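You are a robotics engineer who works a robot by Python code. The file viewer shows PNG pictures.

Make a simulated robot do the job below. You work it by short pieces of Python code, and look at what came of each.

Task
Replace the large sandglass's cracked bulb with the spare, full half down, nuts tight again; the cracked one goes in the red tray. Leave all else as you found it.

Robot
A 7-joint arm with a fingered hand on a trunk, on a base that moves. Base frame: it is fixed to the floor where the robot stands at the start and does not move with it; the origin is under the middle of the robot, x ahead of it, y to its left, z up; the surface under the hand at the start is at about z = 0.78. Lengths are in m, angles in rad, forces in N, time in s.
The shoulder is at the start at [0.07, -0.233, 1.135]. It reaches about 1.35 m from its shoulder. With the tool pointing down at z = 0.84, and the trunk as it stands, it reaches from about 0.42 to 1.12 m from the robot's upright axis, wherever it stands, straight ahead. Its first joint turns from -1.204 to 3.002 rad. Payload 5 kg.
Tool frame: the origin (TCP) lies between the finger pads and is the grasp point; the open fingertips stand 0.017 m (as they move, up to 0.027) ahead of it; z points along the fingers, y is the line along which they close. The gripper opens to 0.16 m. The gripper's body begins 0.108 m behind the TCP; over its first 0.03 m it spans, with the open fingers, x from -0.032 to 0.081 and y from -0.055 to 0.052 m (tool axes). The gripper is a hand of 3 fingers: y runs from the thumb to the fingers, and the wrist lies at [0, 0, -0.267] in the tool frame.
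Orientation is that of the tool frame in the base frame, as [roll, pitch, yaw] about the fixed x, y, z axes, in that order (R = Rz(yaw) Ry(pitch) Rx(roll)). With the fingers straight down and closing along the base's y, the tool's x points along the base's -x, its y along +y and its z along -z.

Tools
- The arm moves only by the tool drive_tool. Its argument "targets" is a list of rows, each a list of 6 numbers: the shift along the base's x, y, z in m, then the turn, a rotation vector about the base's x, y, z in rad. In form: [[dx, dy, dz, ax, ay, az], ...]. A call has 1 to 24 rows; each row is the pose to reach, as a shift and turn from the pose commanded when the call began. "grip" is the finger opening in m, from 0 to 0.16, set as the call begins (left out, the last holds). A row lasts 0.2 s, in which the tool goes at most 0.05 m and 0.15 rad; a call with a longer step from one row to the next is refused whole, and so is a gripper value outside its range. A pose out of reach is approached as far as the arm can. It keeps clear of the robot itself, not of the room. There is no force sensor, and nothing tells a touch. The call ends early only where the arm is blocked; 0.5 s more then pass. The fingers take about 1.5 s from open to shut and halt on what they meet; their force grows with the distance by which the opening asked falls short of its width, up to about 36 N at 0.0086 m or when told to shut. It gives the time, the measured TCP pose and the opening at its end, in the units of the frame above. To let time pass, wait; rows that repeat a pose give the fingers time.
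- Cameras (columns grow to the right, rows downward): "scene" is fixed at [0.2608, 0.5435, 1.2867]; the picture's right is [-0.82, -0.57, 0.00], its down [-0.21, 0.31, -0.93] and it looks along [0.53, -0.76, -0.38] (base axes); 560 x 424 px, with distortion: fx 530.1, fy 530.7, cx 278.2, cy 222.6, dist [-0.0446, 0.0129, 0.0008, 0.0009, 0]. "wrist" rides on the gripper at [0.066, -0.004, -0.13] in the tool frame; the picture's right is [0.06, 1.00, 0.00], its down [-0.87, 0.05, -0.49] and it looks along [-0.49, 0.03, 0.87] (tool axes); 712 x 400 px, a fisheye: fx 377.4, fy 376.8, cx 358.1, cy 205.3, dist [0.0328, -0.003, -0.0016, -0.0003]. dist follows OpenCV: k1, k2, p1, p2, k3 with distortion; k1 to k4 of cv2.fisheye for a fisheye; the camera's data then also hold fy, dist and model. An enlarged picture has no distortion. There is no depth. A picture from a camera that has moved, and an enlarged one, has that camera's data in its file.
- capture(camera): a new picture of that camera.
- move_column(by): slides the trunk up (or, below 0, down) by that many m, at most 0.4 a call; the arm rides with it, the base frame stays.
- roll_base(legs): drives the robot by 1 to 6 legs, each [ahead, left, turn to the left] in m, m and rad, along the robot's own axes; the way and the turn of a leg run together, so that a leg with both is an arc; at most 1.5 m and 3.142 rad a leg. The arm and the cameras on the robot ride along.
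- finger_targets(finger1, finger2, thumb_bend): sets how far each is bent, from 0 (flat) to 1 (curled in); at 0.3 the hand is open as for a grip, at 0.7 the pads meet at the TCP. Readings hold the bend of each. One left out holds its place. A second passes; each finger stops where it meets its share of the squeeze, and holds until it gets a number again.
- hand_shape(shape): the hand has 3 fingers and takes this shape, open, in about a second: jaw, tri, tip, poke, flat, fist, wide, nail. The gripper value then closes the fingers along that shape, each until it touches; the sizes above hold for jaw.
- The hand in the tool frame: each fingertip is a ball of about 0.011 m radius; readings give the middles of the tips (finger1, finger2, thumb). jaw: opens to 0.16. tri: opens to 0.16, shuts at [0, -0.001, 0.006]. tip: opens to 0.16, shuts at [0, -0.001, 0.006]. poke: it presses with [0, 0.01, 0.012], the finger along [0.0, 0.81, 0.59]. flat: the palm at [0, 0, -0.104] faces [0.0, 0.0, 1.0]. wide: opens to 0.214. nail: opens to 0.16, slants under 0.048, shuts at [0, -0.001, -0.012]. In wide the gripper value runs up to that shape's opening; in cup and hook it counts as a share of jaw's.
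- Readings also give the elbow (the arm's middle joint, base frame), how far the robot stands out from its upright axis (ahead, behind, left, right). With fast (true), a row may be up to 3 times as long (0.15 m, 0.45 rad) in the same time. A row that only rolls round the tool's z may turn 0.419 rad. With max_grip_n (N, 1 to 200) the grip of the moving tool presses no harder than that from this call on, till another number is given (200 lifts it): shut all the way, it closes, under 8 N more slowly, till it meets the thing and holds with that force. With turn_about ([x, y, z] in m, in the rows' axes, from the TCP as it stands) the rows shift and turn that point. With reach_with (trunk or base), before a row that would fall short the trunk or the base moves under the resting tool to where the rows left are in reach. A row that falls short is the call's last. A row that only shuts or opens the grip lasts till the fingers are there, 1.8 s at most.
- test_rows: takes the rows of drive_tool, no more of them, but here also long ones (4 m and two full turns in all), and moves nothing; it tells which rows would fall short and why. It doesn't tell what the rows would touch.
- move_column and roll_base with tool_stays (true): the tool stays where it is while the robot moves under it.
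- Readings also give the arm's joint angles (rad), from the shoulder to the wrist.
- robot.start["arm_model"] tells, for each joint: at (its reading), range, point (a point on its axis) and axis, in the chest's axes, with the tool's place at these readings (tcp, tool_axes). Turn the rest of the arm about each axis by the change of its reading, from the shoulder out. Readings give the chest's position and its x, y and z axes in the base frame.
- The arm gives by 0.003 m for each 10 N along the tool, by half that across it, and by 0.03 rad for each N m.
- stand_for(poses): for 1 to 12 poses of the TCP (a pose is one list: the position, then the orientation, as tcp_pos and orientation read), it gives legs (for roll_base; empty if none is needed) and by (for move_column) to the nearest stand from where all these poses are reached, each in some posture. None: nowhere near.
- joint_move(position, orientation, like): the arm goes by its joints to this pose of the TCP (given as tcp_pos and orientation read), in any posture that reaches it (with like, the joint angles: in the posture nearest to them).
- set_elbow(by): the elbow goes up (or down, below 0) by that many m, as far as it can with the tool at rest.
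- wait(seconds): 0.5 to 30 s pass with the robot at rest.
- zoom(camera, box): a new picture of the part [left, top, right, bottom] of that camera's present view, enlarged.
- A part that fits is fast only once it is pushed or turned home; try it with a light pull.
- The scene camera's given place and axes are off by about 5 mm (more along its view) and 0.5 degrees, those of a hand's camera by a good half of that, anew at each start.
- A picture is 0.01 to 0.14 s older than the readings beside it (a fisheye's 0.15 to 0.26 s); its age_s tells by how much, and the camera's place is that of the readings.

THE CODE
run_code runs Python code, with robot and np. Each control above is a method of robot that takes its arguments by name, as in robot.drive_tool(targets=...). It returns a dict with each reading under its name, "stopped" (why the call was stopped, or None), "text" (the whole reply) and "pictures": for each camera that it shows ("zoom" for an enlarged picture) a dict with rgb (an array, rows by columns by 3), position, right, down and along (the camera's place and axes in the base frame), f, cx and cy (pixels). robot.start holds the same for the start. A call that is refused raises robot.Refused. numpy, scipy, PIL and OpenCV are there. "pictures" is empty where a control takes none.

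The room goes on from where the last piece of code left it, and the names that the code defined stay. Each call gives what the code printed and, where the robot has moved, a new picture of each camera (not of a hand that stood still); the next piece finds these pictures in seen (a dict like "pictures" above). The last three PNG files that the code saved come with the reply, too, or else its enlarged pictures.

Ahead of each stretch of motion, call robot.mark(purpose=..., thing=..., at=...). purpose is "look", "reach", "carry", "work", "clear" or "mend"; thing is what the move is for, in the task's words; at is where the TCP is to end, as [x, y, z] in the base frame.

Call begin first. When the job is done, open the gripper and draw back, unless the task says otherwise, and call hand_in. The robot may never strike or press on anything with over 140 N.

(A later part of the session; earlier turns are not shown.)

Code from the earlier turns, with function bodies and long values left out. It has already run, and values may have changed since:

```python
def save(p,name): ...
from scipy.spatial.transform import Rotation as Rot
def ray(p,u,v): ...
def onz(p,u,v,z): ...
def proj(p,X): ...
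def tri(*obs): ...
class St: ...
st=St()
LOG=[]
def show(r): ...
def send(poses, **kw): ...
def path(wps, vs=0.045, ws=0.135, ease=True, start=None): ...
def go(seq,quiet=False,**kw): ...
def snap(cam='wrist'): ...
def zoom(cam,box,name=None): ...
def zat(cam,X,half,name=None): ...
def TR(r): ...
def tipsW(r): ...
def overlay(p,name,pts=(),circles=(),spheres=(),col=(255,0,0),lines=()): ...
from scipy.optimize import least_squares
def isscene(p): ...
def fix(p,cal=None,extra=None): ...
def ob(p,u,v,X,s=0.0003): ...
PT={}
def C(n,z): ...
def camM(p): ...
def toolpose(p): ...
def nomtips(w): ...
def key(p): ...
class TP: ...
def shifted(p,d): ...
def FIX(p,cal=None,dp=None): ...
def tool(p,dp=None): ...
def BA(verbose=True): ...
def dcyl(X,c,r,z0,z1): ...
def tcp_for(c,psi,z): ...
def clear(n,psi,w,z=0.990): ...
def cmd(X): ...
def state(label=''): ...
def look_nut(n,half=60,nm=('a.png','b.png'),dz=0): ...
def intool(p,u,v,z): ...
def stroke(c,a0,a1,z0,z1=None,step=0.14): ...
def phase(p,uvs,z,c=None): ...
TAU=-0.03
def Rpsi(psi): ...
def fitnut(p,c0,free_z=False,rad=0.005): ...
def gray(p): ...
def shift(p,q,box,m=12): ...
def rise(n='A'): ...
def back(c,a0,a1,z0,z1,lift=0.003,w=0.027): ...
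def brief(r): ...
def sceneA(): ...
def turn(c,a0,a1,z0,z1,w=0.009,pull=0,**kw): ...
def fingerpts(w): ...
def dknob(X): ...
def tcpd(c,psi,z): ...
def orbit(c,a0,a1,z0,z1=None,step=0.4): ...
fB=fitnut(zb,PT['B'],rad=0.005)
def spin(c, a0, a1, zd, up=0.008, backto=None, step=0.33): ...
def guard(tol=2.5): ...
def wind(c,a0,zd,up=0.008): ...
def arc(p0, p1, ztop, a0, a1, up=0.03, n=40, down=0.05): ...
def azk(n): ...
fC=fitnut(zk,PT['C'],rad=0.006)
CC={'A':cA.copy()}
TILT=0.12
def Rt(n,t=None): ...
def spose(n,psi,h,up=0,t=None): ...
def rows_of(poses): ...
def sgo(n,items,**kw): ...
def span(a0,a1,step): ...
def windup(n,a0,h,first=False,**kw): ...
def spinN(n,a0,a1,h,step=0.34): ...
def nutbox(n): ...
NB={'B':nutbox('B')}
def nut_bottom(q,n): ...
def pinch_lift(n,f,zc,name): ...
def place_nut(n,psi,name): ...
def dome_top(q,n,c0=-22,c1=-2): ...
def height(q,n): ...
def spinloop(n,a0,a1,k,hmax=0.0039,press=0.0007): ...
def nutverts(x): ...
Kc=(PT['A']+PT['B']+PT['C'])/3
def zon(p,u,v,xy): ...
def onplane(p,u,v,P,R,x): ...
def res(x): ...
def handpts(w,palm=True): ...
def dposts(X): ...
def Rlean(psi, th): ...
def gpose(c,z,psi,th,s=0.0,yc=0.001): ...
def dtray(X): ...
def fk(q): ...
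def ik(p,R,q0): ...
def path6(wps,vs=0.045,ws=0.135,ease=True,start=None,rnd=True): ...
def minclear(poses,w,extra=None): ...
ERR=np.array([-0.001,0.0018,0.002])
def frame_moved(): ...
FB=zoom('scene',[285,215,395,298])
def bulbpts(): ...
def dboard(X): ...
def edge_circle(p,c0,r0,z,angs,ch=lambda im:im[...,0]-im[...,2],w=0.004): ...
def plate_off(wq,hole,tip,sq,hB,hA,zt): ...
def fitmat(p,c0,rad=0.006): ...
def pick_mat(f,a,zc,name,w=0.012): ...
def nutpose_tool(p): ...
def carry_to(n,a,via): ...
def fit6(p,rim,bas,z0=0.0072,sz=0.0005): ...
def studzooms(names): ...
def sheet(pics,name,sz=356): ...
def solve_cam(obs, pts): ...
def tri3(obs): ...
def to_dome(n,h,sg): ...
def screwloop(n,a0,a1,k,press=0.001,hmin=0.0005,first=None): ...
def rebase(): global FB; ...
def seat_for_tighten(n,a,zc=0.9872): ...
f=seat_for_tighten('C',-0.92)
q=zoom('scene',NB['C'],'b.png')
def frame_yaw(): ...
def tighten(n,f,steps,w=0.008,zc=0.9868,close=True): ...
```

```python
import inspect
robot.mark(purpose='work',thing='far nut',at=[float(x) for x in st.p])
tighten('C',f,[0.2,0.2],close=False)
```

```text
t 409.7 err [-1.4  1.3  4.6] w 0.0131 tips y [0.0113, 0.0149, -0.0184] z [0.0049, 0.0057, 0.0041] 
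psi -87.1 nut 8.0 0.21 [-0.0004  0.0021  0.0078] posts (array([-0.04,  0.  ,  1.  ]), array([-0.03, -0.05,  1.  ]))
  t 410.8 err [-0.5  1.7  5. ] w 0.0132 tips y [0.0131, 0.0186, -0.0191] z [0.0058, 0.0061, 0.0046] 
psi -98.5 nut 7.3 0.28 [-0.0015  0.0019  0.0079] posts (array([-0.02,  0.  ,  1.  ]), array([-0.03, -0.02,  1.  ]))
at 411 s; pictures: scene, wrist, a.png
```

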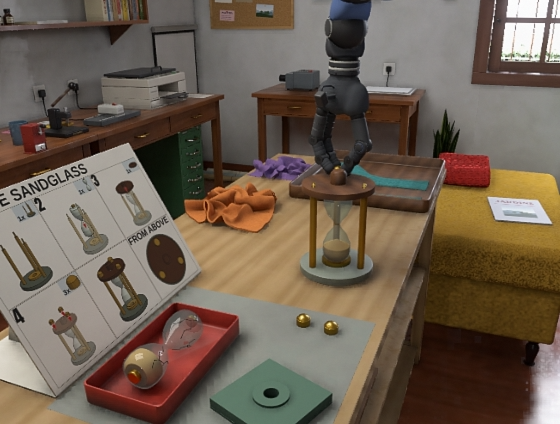

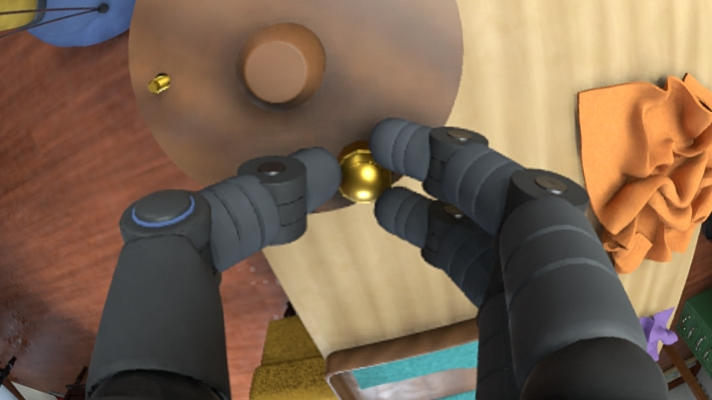

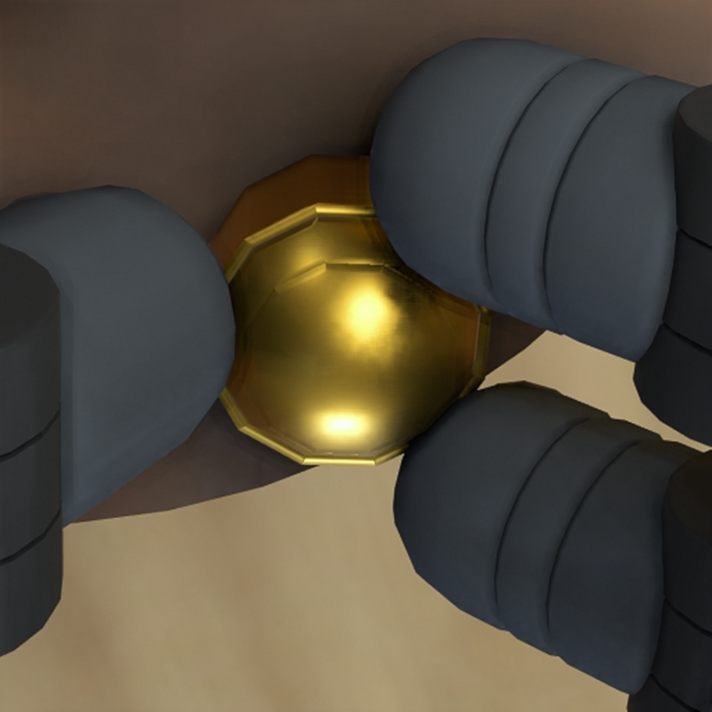

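```python
zz=zat('wrist',C('C',0.9836),70)
q=FIX(zz)
V=[(317,204),(243,237),(247,439),(305,464),(376,463),(483,378),(491,312)]
X=np.array([onz(q,u,v,0.9836) for u,v in V])
def resv(x):
    d=X[:,:2]-x[:2]; a=np.arctan2(d[:,1],d[:,0]); da=((a-x[2]+np.pi/12)%(np.pi/6))-np.pi/12
    return np.r_[(np.linalg.norm(d,axis=1)-x[3])*1000,da*x[3]*1000]
o=min([least_squares(resv,[*X[:,:2].mean(0),p,0.0125]) for p in np.radians([0,10,20])],key=lambda s:s.cost)
print(o.x[:2],np.degrees(o.x[2])%30,o.x[3],o.fun.round(2))
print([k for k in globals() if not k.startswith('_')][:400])
q=zoom('scene',NB['C'],'b.png')
q=zoom('scene',[295,145,385,212],'c.png')
```

```text
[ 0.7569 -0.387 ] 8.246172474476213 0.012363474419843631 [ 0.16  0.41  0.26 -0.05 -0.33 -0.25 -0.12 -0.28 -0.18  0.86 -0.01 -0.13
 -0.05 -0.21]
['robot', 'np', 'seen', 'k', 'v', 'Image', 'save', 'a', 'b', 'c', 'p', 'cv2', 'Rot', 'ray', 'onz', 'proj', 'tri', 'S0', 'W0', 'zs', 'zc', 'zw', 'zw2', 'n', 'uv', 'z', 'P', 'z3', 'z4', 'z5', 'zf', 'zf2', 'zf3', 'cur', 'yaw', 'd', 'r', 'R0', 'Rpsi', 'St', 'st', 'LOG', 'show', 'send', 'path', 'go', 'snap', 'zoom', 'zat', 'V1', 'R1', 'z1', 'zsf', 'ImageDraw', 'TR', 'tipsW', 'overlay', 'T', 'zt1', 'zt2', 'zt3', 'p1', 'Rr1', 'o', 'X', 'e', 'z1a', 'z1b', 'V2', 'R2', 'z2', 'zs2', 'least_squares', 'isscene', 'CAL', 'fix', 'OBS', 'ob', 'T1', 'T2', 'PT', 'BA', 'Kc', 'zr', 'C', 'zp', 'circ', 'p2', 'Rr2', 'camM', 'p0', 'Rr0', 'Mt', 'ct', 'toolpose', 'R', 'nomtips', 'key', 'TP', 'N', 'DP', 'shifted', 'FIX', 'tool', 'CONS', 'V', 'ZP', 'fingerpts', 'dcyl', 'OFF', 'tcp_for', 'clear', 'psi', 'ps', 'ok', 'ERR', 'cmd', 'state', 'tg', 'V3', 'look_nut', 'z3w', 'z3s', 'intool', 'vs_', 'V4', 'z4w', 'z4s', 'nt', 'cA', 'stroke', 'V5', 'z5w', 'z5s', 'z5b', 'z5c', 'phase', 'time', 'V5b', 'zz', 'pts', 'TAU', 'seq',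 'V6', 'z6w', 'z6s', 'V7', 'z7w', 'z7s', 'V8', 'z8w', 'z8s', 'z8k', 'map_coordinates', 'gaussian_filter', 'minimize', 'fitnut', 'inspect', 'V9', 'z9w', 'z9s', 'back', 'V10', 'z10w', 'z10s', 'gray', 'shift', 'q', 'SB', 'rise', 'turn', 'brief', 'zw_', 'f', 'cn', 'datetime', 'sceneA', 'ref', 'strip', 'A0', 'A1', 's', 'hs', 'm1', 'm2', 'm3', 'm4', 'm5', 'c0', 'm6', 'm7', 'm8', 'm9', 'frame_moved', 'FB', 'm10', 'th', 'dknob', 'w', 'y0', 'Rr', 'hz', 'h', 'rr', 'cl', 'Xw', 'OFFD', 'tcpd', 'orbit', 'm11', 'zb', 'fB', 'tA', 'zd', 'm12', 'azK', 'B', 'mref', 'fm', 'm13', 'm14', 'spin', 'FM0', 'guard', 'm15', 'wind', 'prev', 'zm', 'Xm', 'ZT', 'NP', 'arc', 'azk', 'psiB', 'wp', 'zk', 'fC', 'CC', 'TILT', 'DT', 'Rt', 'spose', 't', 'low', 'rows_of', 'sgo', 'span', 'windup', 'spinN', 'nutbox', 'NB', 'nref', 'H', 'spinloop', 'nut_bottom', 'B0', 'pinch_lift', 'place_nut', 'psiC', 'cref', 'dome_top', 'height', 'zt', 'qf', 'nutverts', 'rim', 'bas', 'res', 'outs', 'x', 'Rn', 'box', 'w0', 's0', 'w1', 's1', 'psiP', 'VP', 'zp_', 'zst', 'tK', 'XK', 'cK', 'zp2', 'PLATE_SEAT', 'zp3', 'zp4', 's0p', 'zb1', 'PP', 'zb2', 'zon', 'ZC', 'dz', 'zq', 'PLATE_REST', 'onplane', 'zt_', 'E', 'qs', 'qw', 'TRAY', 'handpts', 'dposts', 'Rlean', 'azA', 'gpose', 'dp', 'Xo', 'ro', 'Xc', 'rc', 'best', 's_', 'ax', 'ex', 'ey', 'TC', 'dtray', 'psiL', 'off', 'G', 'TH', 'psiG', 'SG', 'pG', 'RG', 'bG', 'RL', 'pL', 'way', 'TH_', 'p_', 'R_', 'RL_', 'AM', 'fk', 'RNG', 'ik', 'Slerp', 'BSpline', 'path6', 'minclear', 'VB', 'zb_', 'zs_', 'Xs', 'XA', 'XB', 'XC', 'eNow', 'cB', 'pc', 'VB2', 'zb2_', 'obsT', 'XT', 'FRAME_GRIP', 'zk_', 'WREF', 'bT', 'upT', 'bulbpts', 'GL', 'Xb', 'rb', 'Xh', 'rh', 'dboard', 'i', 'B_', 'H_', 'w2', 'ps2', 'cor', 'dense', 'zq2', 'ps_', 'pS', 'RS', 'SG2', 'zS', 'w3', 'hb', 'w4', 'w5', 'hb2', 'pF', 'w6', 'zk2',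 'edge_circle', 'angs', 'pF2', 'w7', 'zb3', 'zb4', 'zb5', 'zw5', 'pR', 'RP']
at 411 s; pictures: b.png, c.png
```

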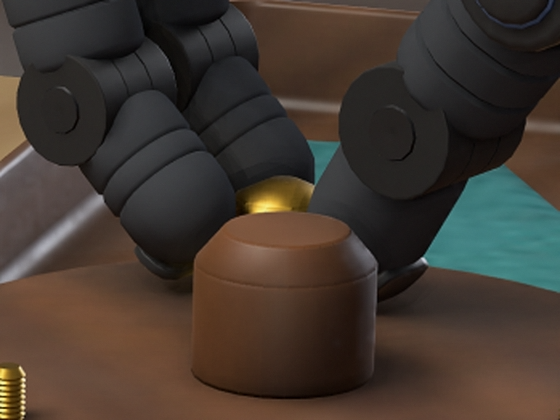

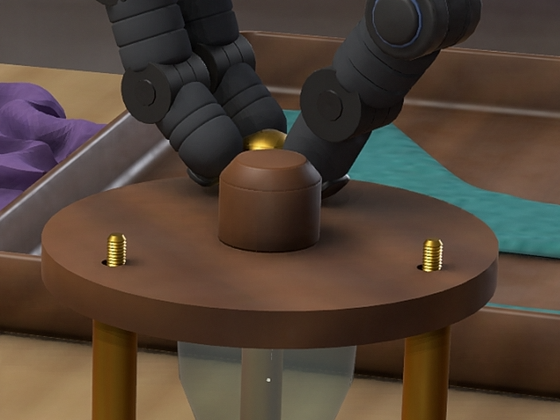

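```python
print(fC,fB)
for r in LOG[-7:]:
    Rm=Rot.from_euler('xyz',r['orientation']); e=(Rm*Rpsi(0).inv()).as_rotvec()
    print(r['time_s'],r['tcp_pos'],np.round(e,4),r['width'],r['fingertips'])
print(st.last['text'])
V=state()
print(TAU)
```

```text
{'c': array([ 0.7576, -0.386 ,  0.9836]), 'ph': 1.1, 'score': 0.26, 't': array([ 0.0041, -0.0998,  0.0245])} {'c': array([ 0.7527, -0.2895,  0.9836]), 'ph': 1.3, 'score': 0.56, 't': array([0.0653, 0.0741, 0.0267])}
404.1 [0.7545, -0.3885, 1.0045] [-0.0027  0.145  -1.9643] 0.0039 [[0.0151, 0.0135, 0.0071], [-0.0148, 0.0095, 0.0042], [0.0, -0.0149, 0.0049]]
405.6 [0.7544, -0.3885, 0.9906] [-0.0064 -0.0026 -0.9166] 0.0259 [[0.0147, 0.0239, 0.0073], [-0.0153, 0.0238, 0.0062], [0.0004, -0.0253, 0.0051]]
406.9 [0.7551, -0.3887, 0.9902] [-0.005   0.0002 -0.9186] 0.0137 [[0.0151, 0.0142, 0.0062], [-0.0149, 0.0155, 0.0052], [-0.0001, -0.0177, 0.0039]]
407.9 [0.7551, -0.3883, 0.9901] [-0.0006 -0.0021 -1.1116] 0.0134 [[0.015, 0.0132, 0.005], [-0.0149, 0.0155, 0.0052], [-0.0001, -0.0177, 0.0039]]
408.7 [0.7542, -0.3877, 0.9903] [-0.0081  0.0008 -1.3136] 0.0134 [[0.015, 0.0132, 0.005], [-0.0149, 0.0155, 0.0052], [-0.0001, -0.0177, 0.0039]]
409.7 [0.7551, -0.3869, 0.9914] [-0.0019  0.0018 -1.5106] 0.0131 [[0.0148, 0.0113, 0.0049], [-0.0146, 0.0149, 0.0057], [0.0004, -0.0184, 0.0041]]
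410.8 [0.7561, -0.3861, 0.9918] [-0.0023  0.0061 -1.7156] 0.0132 [[0.0144, 0.0131, 0.0058], [-0.0151, 0.0186, 0.0061], [-0.0004, -0.0191, 0.0046]]
time_s: 410.8
tcp_pos: [0.7561, -0.3861, 0.9918]
orientation: [3.117, -0.002, 1.426]
width: 0.0132
shape: jaw
bend: [0.69, 0.67, 0.66]
fingertips: [[0.0144, 0.0131, 0.0058], [-0.0151, 0.0186, 0.0061], [-0.0004, -0.0191, 0.0046]]
joint angles: [2.344, 0.799, -2.271, 1.785, -1.351, 0.452, 2.571]
elbow: [0.3831, -0.6173, 1.4038]
joints allow a turn about the tool's z of: [0.349, -5.585]
trunk travel left (down, up): [-0.525, 0.415]
robot x, y, heading: [0.0004, -0.0019, 0.002]
stands out: [0.823, 0.28, 0.28, 0.723]
chest position: [0.0046, -0.0061, 1.1335]
chest axes: [[1.0, 0.0001, -0.0032], [0.0, 1.0, 0.0045], [0.0032, -0.0045, 1.0]]
 pose [ 0.7545 -0.385   0.9915] err mm [-2.   2.7  4.7] rot [0.0034 0.0059 0.0047]
-0.03
at 411 s; pictures: none, as the robot has not moved
```

```python
for r in LOG:
    if r['time_s']<230:
        Rm=Rot.from_euler('xyz',r['orientation']); e=(Rm*Rpsi(0).inv()).as_rotvec()
        print(r['time_s'],r['tcp_pos'],round(e[2],2),r['width'])
```

```text
3.7 [0.6827, -0.3289, 1.0597] -0.3 0.04
6.1 [0.6743, -0.3365, 1.0266] -1.4 0.04
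7.0 [0.6715, -0.3364, 0.9912] -1.39 0.0287
8.1 [0.6718, -0.3363, 0.9915] -1.39 0.0134
9.1 [0.6719, -0.3398, 0.9946] -1.01 0.0116
10.2 [0.6719, -0.3391, 0.9933] -1.01 0.0292
11.2 [0.6703, -0.3374, 0.9892] -1.4 0.0288
12.0 [0.6717, -0.3389, 0.9886] -1.4 0.0291
12.9 [0.6738, -0.3384, 0.9889] -1.4 0.016
14.2 [0.6715, -0.3388, 0.9905] -0.83 0.0146
15.4 [0.674, -0.3393, 0.9898] -0.84 0.0325
16.5 [0.6719, -0.3406, 0.9912] -1.1 0.0294
17.2 [0.6697, -0.3412, 0.9903] -1.1 0.0263
18.3 [0.6694, -0.3412, 0.9899] -1.1 0.0172
20.8 [0.6729, -0.3434, 0.9896] 0.17 0.0134
22.1 [0.6728, -0.3426, 0.9906] 0.17 0.0296
23.5 [0.6697, -0.34, 0.9916] -1.15 0.0272
26.4 [0.6727, -0.3434, 0.9904] 0.22 0.0155
28.7 [0.6706, -0.3416, 0.9898] -1.16 0.0275
31.4 [0.6717, -0.3442, 0.9896] 0.22 0.0145
33.7 [0.6708, -0.3412, 0.9907] -1.16 0.0278
37.3 [0.6738, -0.3424, 0.9919] 0.23 0.0147
39.8 [0.6718, -0.3426, 0.9915] -1.37 0.0288
43.6 [0.6738, -0.3416, 0.9936] 0.22 0.0133
46.3 [0.6718, -0.3412, 0.9921] -1.36 0.0294
50.0 [0.6736, -0.3419, 0.9946] 0.22 0.0143
52.6 [0.671, -0.3411, 0.9921] -1.36 0.029
56.5 [0.6746, -0.3432, 0.9964] 0.22 0.0124
59.0 [0.6716, -0.3406, 0.989] -1.36 0.0289
63.3 [0.6753, -0.342, 0.9928] 0.22 0.0121
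65.5 [0.6726, -0.3408, 0.9915] -1.35 0.0306
69.6 [0.6754, -0.3397, 0.9939] 0.22 0.0114
72.1 [0.672, -0.3384, 0.9927] -1.35 0.0288
75.4 [0.6745, -0.3426, 0.9913] 0.21 0.0155
76.8 [0.6729, -0.3419, 0.9968] 0.22 0.014
78.9 [0.673, -0.3419, 0.9907] -0.15 0.0286
81.2 [0.6734, -0.3447, 0.9922] 0.25 0.0158
82.9 [0.6758, -0.3421, 0.9928] 1.08 0.0158
84.5 [0.6775, -0.3438, 1.0077] 1.0 0.0259
86.6 [0.6677, -0.3413, 1.0089] -1.75 0.0002
87.6 [0.6681, -0.3426, 1.0068] -1.75 0.0002
88.5 [0.6683, -0.3415, 1.0069] -1.75 0.005
90.9 [0.6748, -0.344, 0.9983] 0.91 0.0063
93.4 [0.6697, -0.3386, 1.0003] -2.48 0.0049
95.0 [0.6744, -0.3397, 1.0078] 2.4 0.0055
100.1 [0.6701, -0.3387, 1.0] -2.48 0.0054
101.4 [0.6729, -0.3394, 1.0075] 2.4 0.0062
103.5 [0.6711, -0.344, 1.0064] -0.5 0.0062
106.9 [0.6702, -0.3401, 1.0001] -2.48 0.0072
109.8 [0.6711, -0.346, 1.0072] -0.5 0.0051
113.3 [0.6695, -0.3386, 0.9998] -2.48 0.0072
116.3 [0.6706, -0.3431, 1.0074] -0.5 0.005
117.4 [0.6722, -0.344, 0.9911] -0.15 0.0279
119.1 [0.672, -0.344, 0.9913] -0.15 0.0152
120.4 [0.6706, -0.3446, 0.9979] -0.15 0.0144
123.8 [0.628, -0.136, 0.8099] -0.0 0.0147
124.5 [0.6266, -0.1364, 0.7985] -0.0 0.0148
126.0 [0.6258, -0.1351, 0.7995] -0.0 0.0335
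128.7 [0.7545, -0.2893, 1.0121] 0.07 0.0315
130.0 [0.7529, -0.2943, 0.9895] 0.05 0.0258
131.9 [0.7552, -0.2943, 0.9903] 0.38 0.0141
133.1 [0.7566, -0.2934, 0.9904] 0.85 0.0143
134.4 [0.7541, -0.2935, 0.9889] 0.85 0.0233
135.2 [0.7545, -0.2922, 1.0078] 0.8 0.0235
137.7 [0.752, -0.2887, 1.0041] -1.84 0.0057
141.9 [0.7533, -0.2857, 0.9986] -2.47 0.0067
145.8 [0.7496, -0.2873, 1.0049] -1.85 0.0054
150.1 [0.7523, -0.2849, 0.998] -2.47 0.0048
154.0 [0.7525, -0.2882, 1.0052] -1.85 0.0061
158.3 [0.7534, -0.2859, 0.9989] -2.47 0.0044
162.2 [0.7532, -0.2886, 1.0065] -1.85 0.0058
166.5 [0.7534, -0.2852, 0.9989] -2.48 0.006
170.5 [0.7514, -0.2864, 1.0067] -1.85 0.007
174.8 [0.7531, -0.287, 1.0014] -2.48 0.0059
178.7 [0.7529, -0.2871, 1.0066] -1.85 0.006
183.1 [0.7529, -0.2872, 0.9999] -2.47 0.0059
184.5 [0.752, -0.2898, 0.9934] -2.44 0.0286
185.4 [0.754, -0.2892, 0.9928] -2.44 0.0162
186.5 [0.7535, -0.2879, 0.9974] -2.44 0.0144
189.9 [0.6761, -0.1234, 0.8009] -3.14 0.0152
190.4 [0.6777, -0.1214, 0.7963] -3.14 0.0152
192.1 [0.6762, -0.1238, 0.7999] -3.14 0.0333
195.1 [0.7623, -0.3855, 1.0123] 2.31 0.0307
196.4 [0.7579, -0.3836, 0.9894] 2.3 0.0257
197.8 [0.7589, -0.3849, 0.9898] 2.63 0.0163
199.0 [0.7583, -0.3843, 0.99] 3.1 0.0163
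200.3 [0.7567, -0.3845, 1.0082] 3.05 0.0228
203.8 [0.7548, -0.3876, 1.0036] -1.99 0.0049
208.1 [0.7555, -0.3851, 0.9983] -2.66 0.0062
212.1 [0.7556, -0.3875, 1.0044] -2.0 0.0063
216.4 [0.7563, -0.3865, 0.999] -2.66 0.0076
220.3 [0.7555, -0.3888, 1.0066] -2.0 0.0063
224.6 [0.7576, -0.386, 1.0] -2.65 0.0058
228.5 [0.7562, -0.3879, 1.0063] -2.0 0.0067
at 411 s; pictures: none, as the robot has not moved
```

```python
robot.mark(purpose='work',thing='far nut',at=[0.7566,-0.3886,0.989])
n='C'
seq=[(tcp_for(CC[n],-1.72,0.9895),-1.72),(tcp_for(CC[n],-1.6,0.990),-1.6),(tcp_for(CC[n],-1.46,0.989),-1.46),(tcp_for(CC[n],-1.33,0.9875),-1.33)]
seq.append(seq[-1])
brief(go(seq,quiet=True,grip=0.025))
zz=zat('wrist',C(n,0.9836),70,'a.png'); f=fitnut(zz,C(n,0.9836),rad=0.005); print(f, frame_yaw())
q=zoom('scene',NB['C'],'b.png')
```

```text
t 412.0 err [-0.1  1.4  2.3] w 0.0247 tips y [0.0186, 0.0232, -0.0244] z [0.0061, 0.0057, 0.0039] 
{'c': array([ 0.7586, -0.3872,  0.9836]), 'ph': 8.8, 'score': 0.45, 't': array([-0.0015,  0.0013,  0.0061])} (array([-0.03,  0.  ,  1.  ]), array([-0.03, -0.03,  1.  ]))
at 412 s; pictures: scene, wrist, a.png, b.png
```

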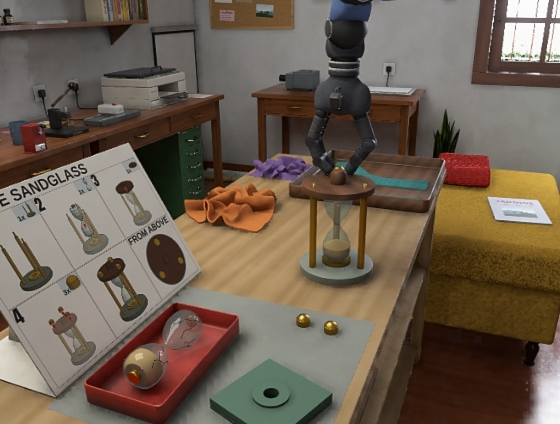

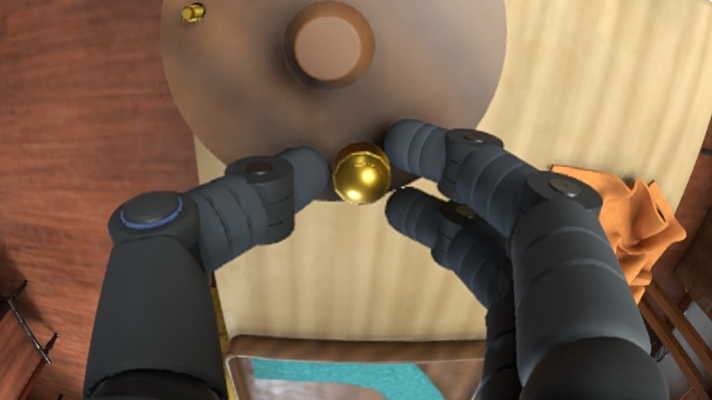

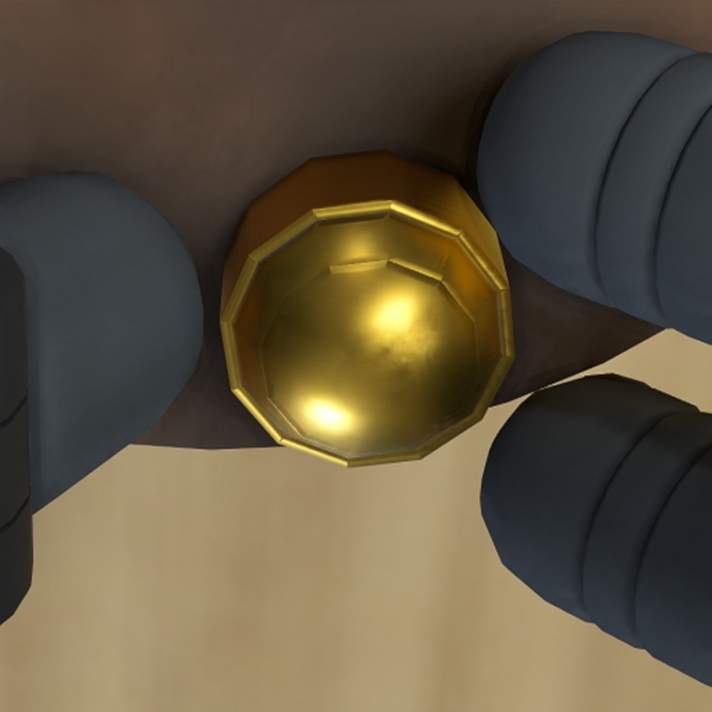

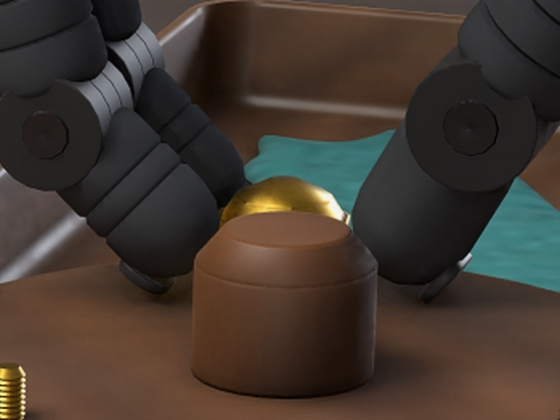

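```python
cn=st.p+st.R.apply(f['t']); print(cn,CC['C'])
tighten('C',f,[0.13,0.13],w=0.0055,zc=0.9860)
```

```text
[ 0.7584 -0.3897  0.9815] [ 0.7587 -0.3881  0.    ]
  t 413.6 err [-1.4  2.5  4.9] w 0.0128 tips y [0.0138, 0.0162, -0.0174] z [0.0057, 0.0046, 0.004] 
psi -83.7 nut 5.7 0.24 [-0.0001  0.0031  0.0058] posts (array([-0.04,  0.  ,  1.  ]), array([-0.04, -0.04,  1.  ]))
  t 414.6 err [-0.8  2.6  5.2] w 0.0127 tips y [0.0135, 0.0162, -0.0174] z [0.005, 0.0046, 0.004] 
psi -91.1 nut 2.3 0.24 [0.0001 0.0029 0.006 ] posts (array([-0.16, -0.13,  1.  ]), array([-0.17, -0.59,  0.99]))
at 415 s; pictures: scene, wrist, a.png
```

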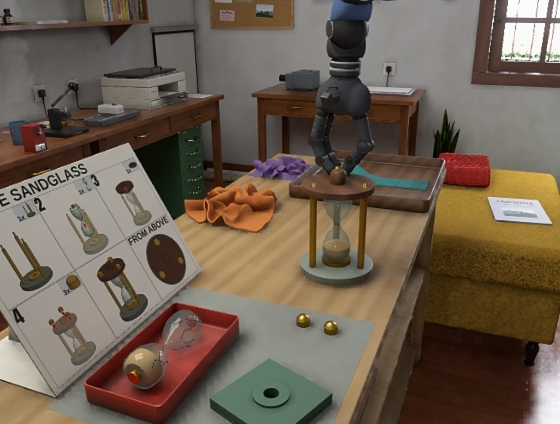

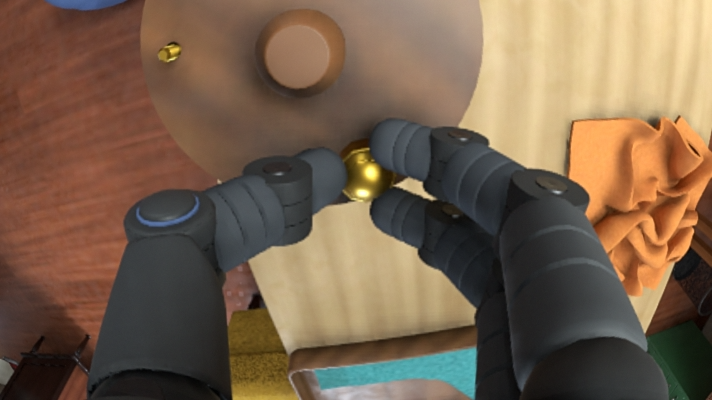

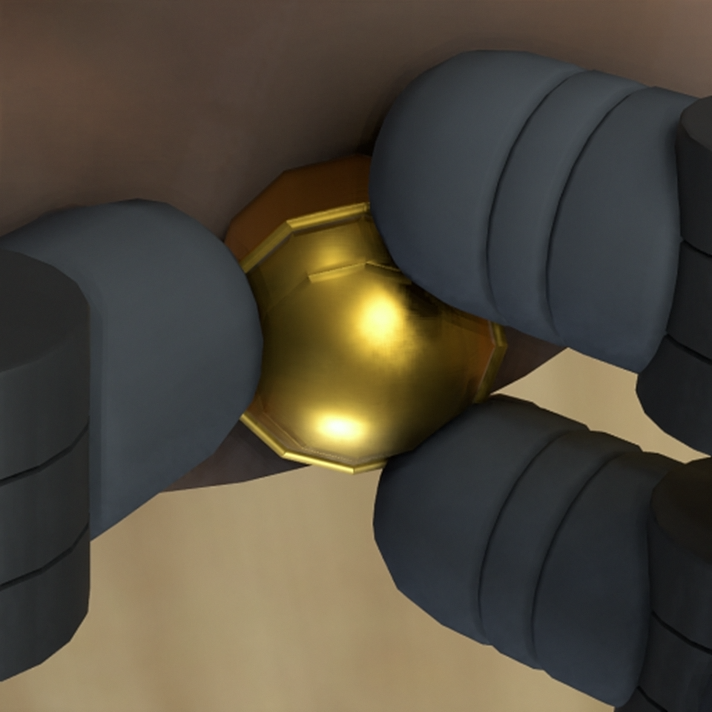

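```python
def vphase(p,V,z=0.9836):
    q=FIX(p); X=np.array([onz(q,u,v,z) for u,v in V])
    def resv(x):
        d=X[:,:2]-x[:2]; a=np.arctan2(d[:,1],d[:,0]); da=((a-x[2]+np.pi/12)%(np.pi/6))-np.pi/12
        return np.r_[(np.linalg.norm(d,axis=1)-0.0124)*1000,da*12.4]
    o=min([least_squares(resv,[*C('C',0)[:2]*0+X[:,:2].mean(0),p_]) for p_ in np.radians([0,10,20])],key=lambda s:s.cost)
    return o.x[:2],round(np.degrees(o.x[2])%30,1),np.abs(o.fun).max().round(2)
zz=zat('wrist',C('C',0.9836),70)
print(vphase(zz,[(288,222),(364,202),(283,454),(354,473),(507,342)]))
tighten('C',f,[0.13],zc=0.9860,close=False)
```

```text
(array([ 0.758 , -0.3873]), np.float64(2.1), np.float64(0.25))
  t 415.4 err [-2.8  1.6  4.5] w 0.0127 tips y [0.0135, 0.0162, -0.0174] z [0.005, 0.0046, 0.004] 
psi -98.5 nut 28.1 0.21 [-0.0007  0.0031  0.0075] posts (array([-4.63, -1.2 ,  0.99]), array([-4.7 ,  0.99,  0.99]))
at 415 s; pictures: scene, wrist, a.png
```

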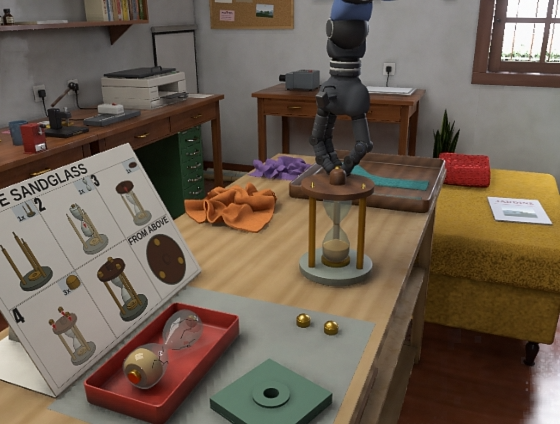

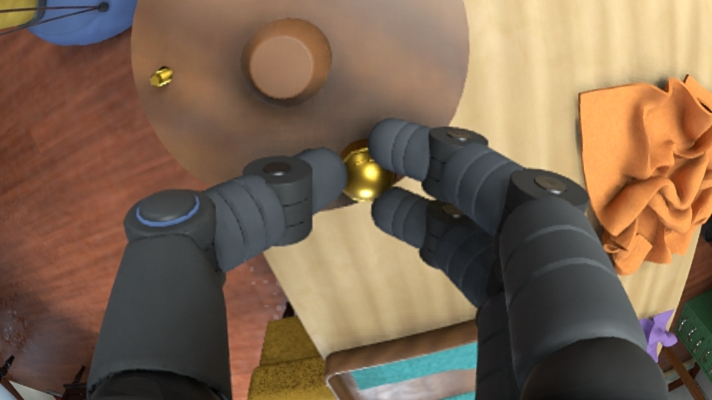

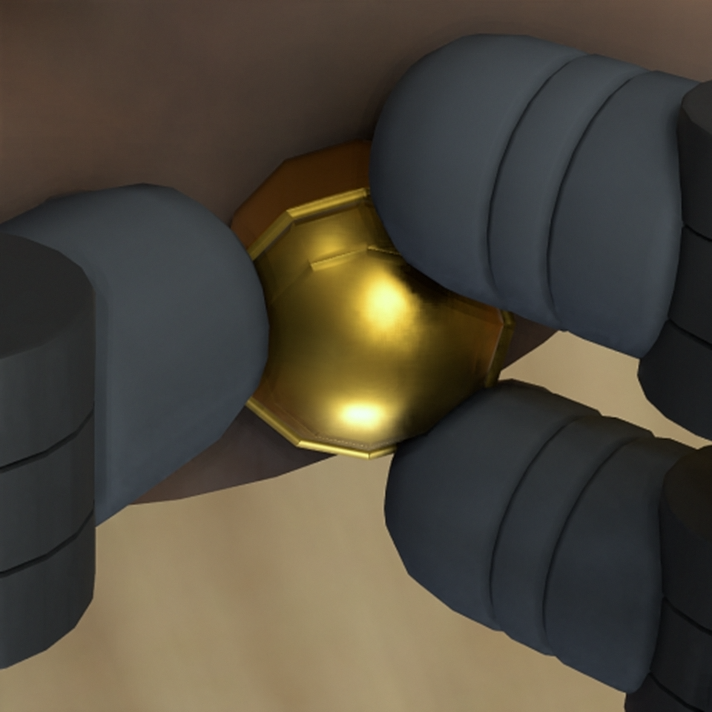

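```python
robot.mark(purpose='clear',thing='far nut',at=[0.757,-0.388,1.03])
a=st.psi
p0=tcp_for(CC['C'],a,0.990)
go([(p0,a),(p0+[0,0,0.004],a)],quiet=True,grip=0.029)
NB_=np.array([0.678,-0.124,0.7914])
tg=tcp_for(NB_,0,0.825)-ERR
robot.mark(purpose='reach',thing='second nut',at=[float(x) for x in tg])
wp=[(p0+[0,0,0.04],a+0.05),((0.74,-0.33,1.05),a+0.45),((0.70,-0.20,1.04),-0.55),((0.683,-0.14,0.97),-0.12),(tg+[0,0,0.06],0),(tg,0)]
seq=path(wp); seq.append(seq[-1]); print(len(seq)); r=go(seq)
zw_=zat('wrist',NB_,70,'a.png'); f=fitmat(zw_,NB_,0.01); print(f)
```

```text
18
t 420.5 tcp [0.6747, -0.128, 0.8254] err mm [-4.3 -0.1  2.4] rot err [-0.    -0.001 -0.001] psi 0.0 w 0.0296 stop None
   j [2.103, 0.531, -2.185, 2.053, -1.052, 0.255, 1.454] tips [[0.0145, 0.024, 0.0064], [-0.0152, 0.0246, 0.0055], [-0.0002, -0.0257, 0.0047]]
{'c': array([ 0.6761, -0.1265,  0.7914]), 'ph': 20.4, 'score': 0.69, 't': array([-0.0024,  0.0011,  0.0324])}
at 420 s; pictures: scene, wrist, a.png
```

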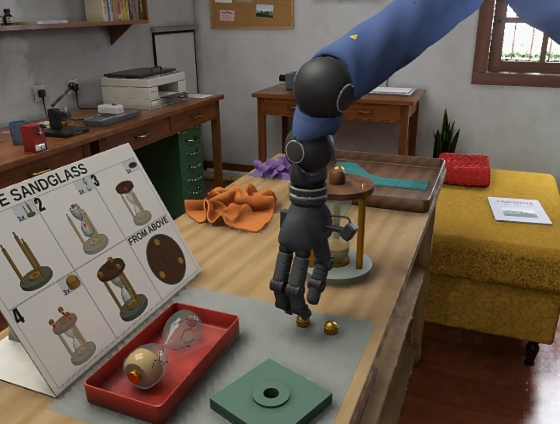

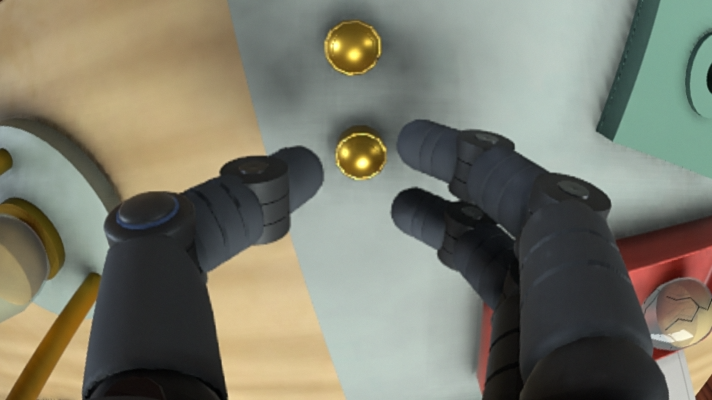

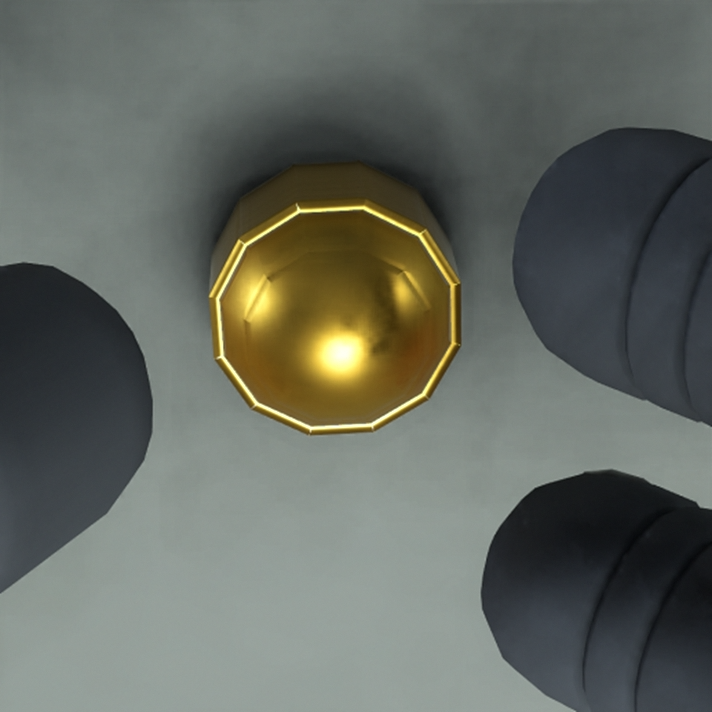

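```python
robot.mark(purpose='reach',thing='second nut',at=[0.677,-0.128,0.797])
cn=st.p+st.R.apply(f['t']); s=(tcp_for(cn,0,0.7945),0)
seq=[(tcp_for(cn,0,0.806),0),s,s]; brief(go(seq,quiet=True))
zw_=zat('wrist',f['c'],70,'a.png'); g=fitmat(zw_,f['c'],0.004); print(g)
```

```text
t 421.3 err [-2.8  1.6  4.2] w 0.0301 tips y [0.0253, 0.0246, -0.0261] z [0.0059, 0.0055, 0.0039] 
{'c': array([ 0.6776, -0.125 ,  0.7914]), 'ph': 21.2, 'score': 0.71, 't': array([0.0019, 0.0019, 0.007 ])}
at 421 s; pictures: scene, wrist, a.png
```

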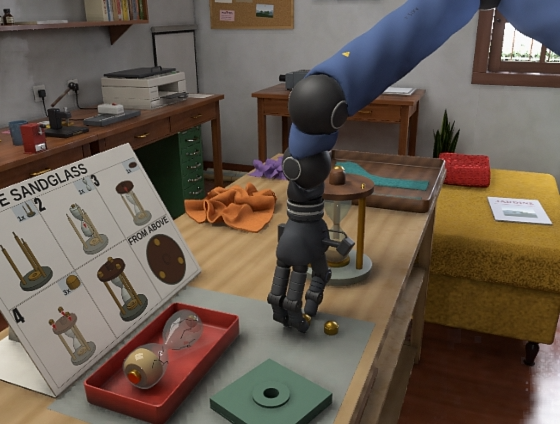

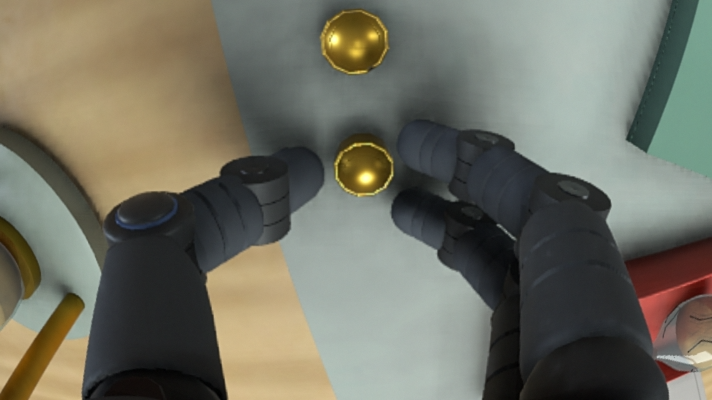

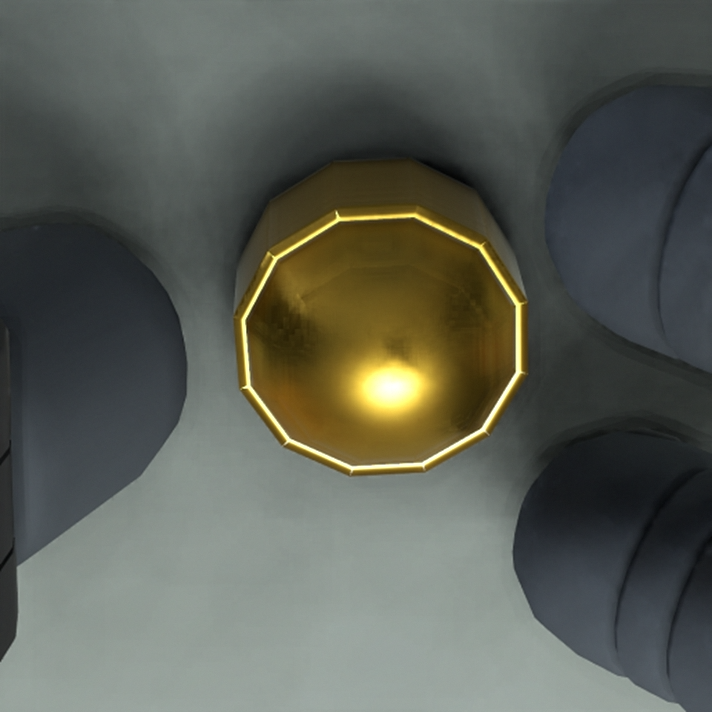

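```python
cn=st.p+st.R.apply(g['t']); s=(tcp_for(cn,0,0.7930),0)
brief(go([s,s],quiet=True,grip=0.012))
robot.mark(purpose='carry',thing='second nut',at=[0.754,-0.291,0.994])
s2=(s[0]+[0,0,0.013],0); brief(go([(s[0]+[0,0,0.005],0),s2,s2],quiet=True))
zw_=zoom('wrist',[320,125,420,225],'a.png')
zs_=zat('scene',np.r_[cn[:2],0.80],25,'b.png')
```

```text
t 422.2 err [-1.7  0.2  7.1] w 0.0153 tips y [0.0167, 0.0169, -0.0238] z [0.0061, 0.0075, 0.005] 
  t 423.3 err [-0.9  0.1  0. ] w 0.0141 tips y [0.0149, 0.0141, -0.0191] z [0.006, 0.0052, 0.0042]
at 423 s; pictures: scene, wrist, a.png, b.png
```

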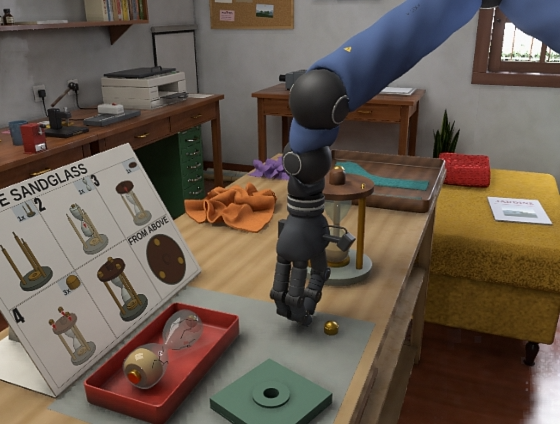

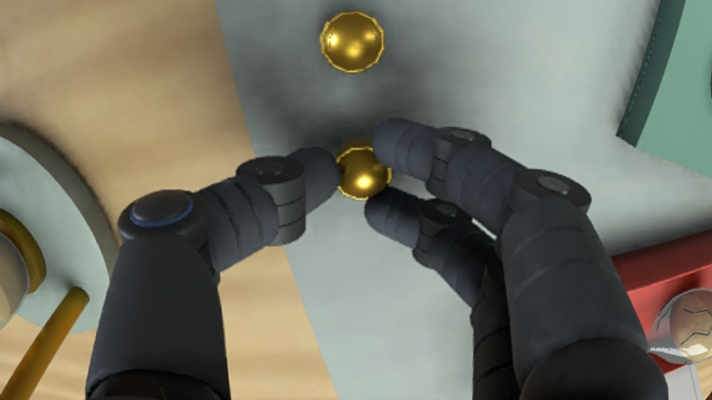

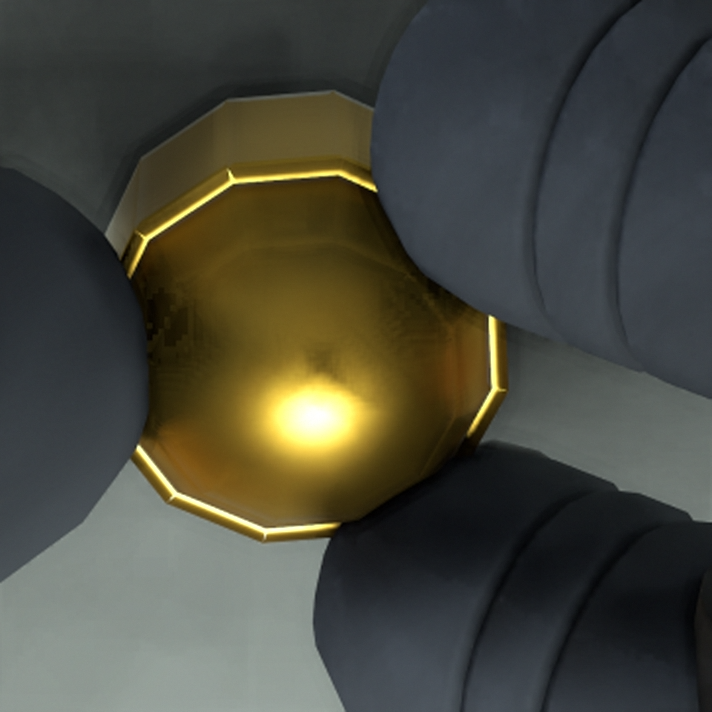

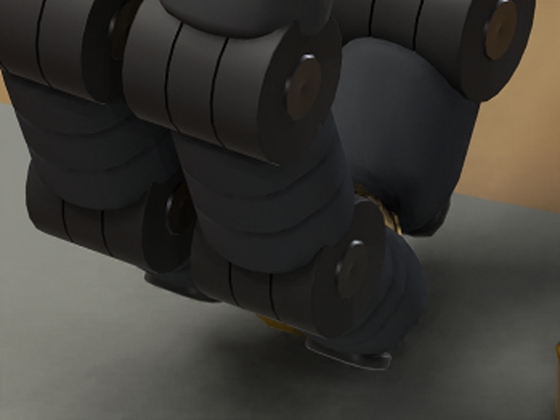

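```python
bt,x6=fit6(zw_,[(229,168),(343,157),(134,234),(508,391),(264,544),(168,503)],[(228,99),(334,91),(141,156)]); print(bt)
bt,x6=fit6(zw_,[(229,168),(343,157),(134,234),(508,391),(264,544),(168,503)],[(228,99),(334,91),(141,156)],sz=0.003); print(bt)
q=zoom('scene',[295,150,385,217],'c.png'); print(frame_moved(),frame_yaw())
for n in 'ABC': print(n,proj(FIX(q),C(n,0.98)))
```

```text
rim [0.0005 0.0013 0.0066] tilt [0.021  0.0015] rms 1.5 axis world [-0.0014  0.0091 -1.    ]
[0.0005 0.0011 0.0181]
rim [0.0007 0.0013 0.0061] tilt [0.0204 0.0025] rms 1.3 axis world [-0.0023  0.0096 -1.    ]
[0.0007 0.0011 0.0176]
[-4.57 -0.91  0.39] (array([ 8.72, 33.95,  0.46]), array([-7.3 ,  0.76,  0.98]))
A [[439.3388 209.3491]]
B [[122.4714 207.0708]]
C [[263.7737 131.341 ]]
at 423 s; pictures: c.png
```

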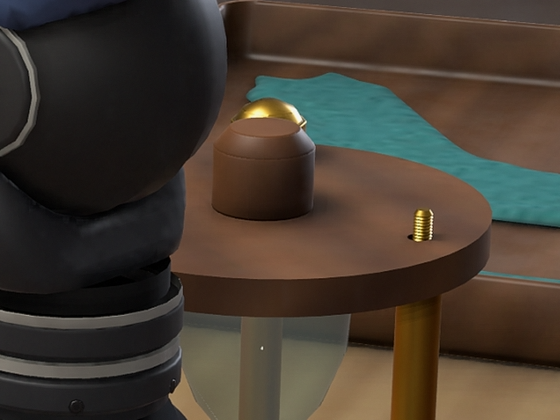

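```python
def rot_about(c,ang):
    Rz=Rot.from_euler('z',ang)
    global Kc
    c=np.r_[c[:2],0]
    for n in 'ABC':
        PT[n]=c+Rz.apply(PT[n]-c); CC[n]=c+Rz.apply(CC[n]-c)
    Kc=c+Rz.apply(Kc-c)
rot_about(PT['C'].copy(),np.radians(-2.7)); print(PT['A'],PT['B'],Kc)
robot.mark(purpose='carry',thing='second nut',at=[float(x) for x in tcp_for(PT['B'],1.4,1.034)])
r=carry_to('B',1.4,[(st.p+[0.004,0,0.06],0.15),(st.p+[0.015,-0.01,0.17],0.6),((0.725,-0.19,1.04),1.05)])
zw_=zoom('wrist',[320,125,420,225],'a.png')
zs_=zoom('scene',[295,140,385,207],'b.png')
```

```text
[ 0.6746 -0.3373  0.9871] [ 0.759  -0.2892  0.9876] [ 0.7306 -0.3376  0.9874]
t 427.3 tcp [0.7599, -0.292, 1.0359] err mm [-2.2 -0.7  3.9] rot err [-0.004  0.002 -0.001] psi 1.4 w 0.0128 stop None
   j [2.44, 0.588, -2.379, 1.763, -1.22, 0.654, -0.408] tips [[0.0142, 0.0149, 0.006], [-0.0153, 0.014, 0.0061], [-0.0006, -0.0201, 0.0051]]
at 427 s; pictures: scene, wrist, a.png, b.png
```

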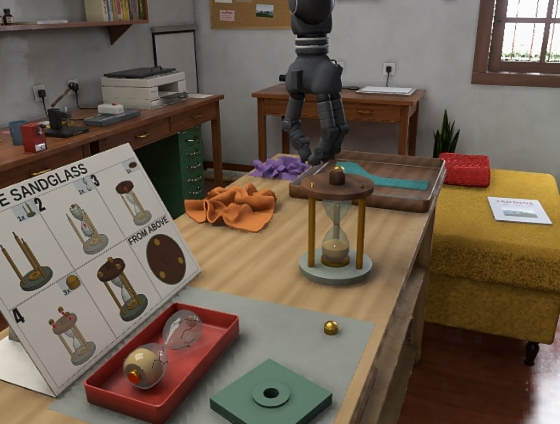

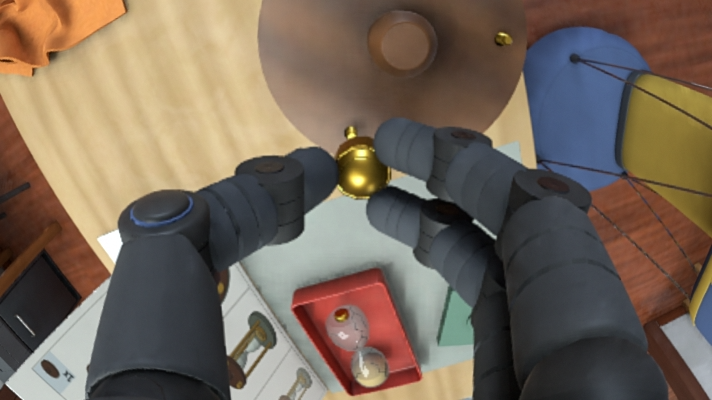

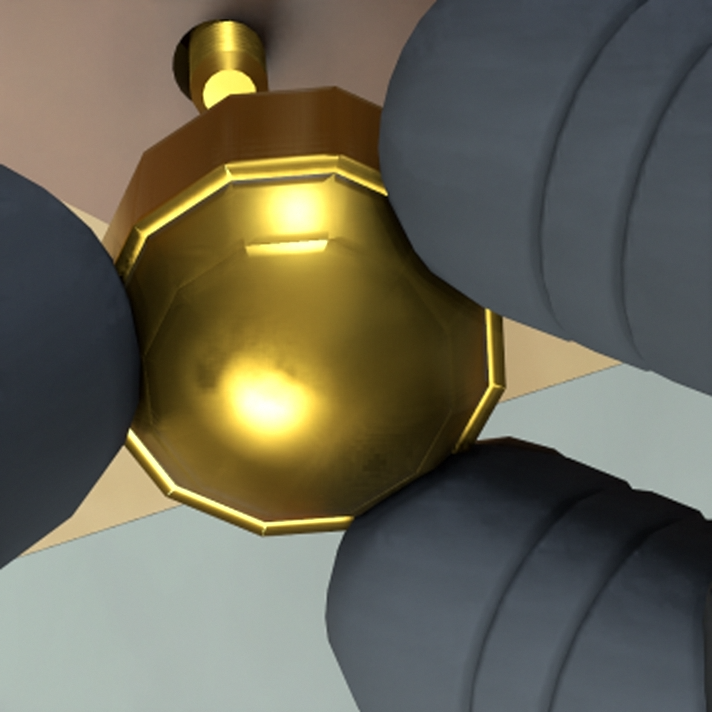

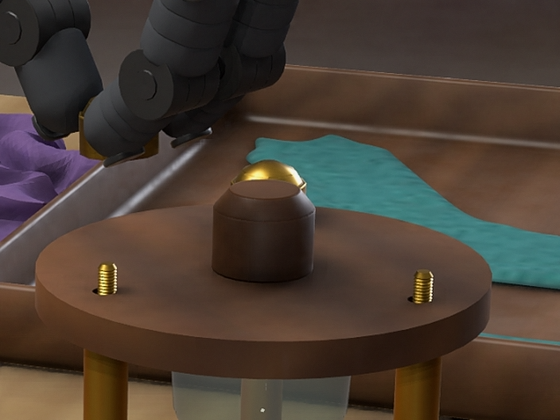

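```python
bt,x6=fit6(zw_,[(226,164),(340,154),(132,228),(506,386),(263,536),(166,496)],[(228,96),(334,86),(142,153)],z0=0.0066); print(bt)
Z=studzooms('A'); save(Z['A'],'c.png')
XB=onz(FIX(zw_),229,93,0.98); print('B wrist',XB,'scene',onz(FIX(zs_),107,265,0.98),'A scene',onz(FIX(zs_),424,272,0.98))
P,R=tool(zw_); print('nut base',P+R.apply(bt),'P',P,'cmd',st.p)
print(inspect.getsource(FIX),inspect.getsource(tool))
```

```text
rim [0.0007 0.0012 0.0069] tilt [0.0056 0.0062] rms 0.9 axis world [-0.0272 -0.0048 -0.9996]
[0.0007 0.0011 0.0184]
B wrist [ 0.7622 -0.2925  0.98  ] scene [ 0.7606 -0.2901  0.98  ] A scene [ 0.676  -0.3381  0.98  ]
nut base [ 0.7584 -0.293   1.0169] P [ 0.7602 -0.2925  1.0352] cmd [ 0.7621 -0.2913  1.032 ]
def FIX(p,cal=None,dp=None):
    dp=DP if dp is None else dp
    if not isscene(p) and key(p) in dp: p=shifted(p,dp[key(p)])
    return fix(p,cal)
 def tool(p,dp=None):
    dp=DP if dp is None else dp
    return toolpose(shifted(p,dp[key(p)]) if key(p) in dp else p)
at 427 s; pictures: c.png
```

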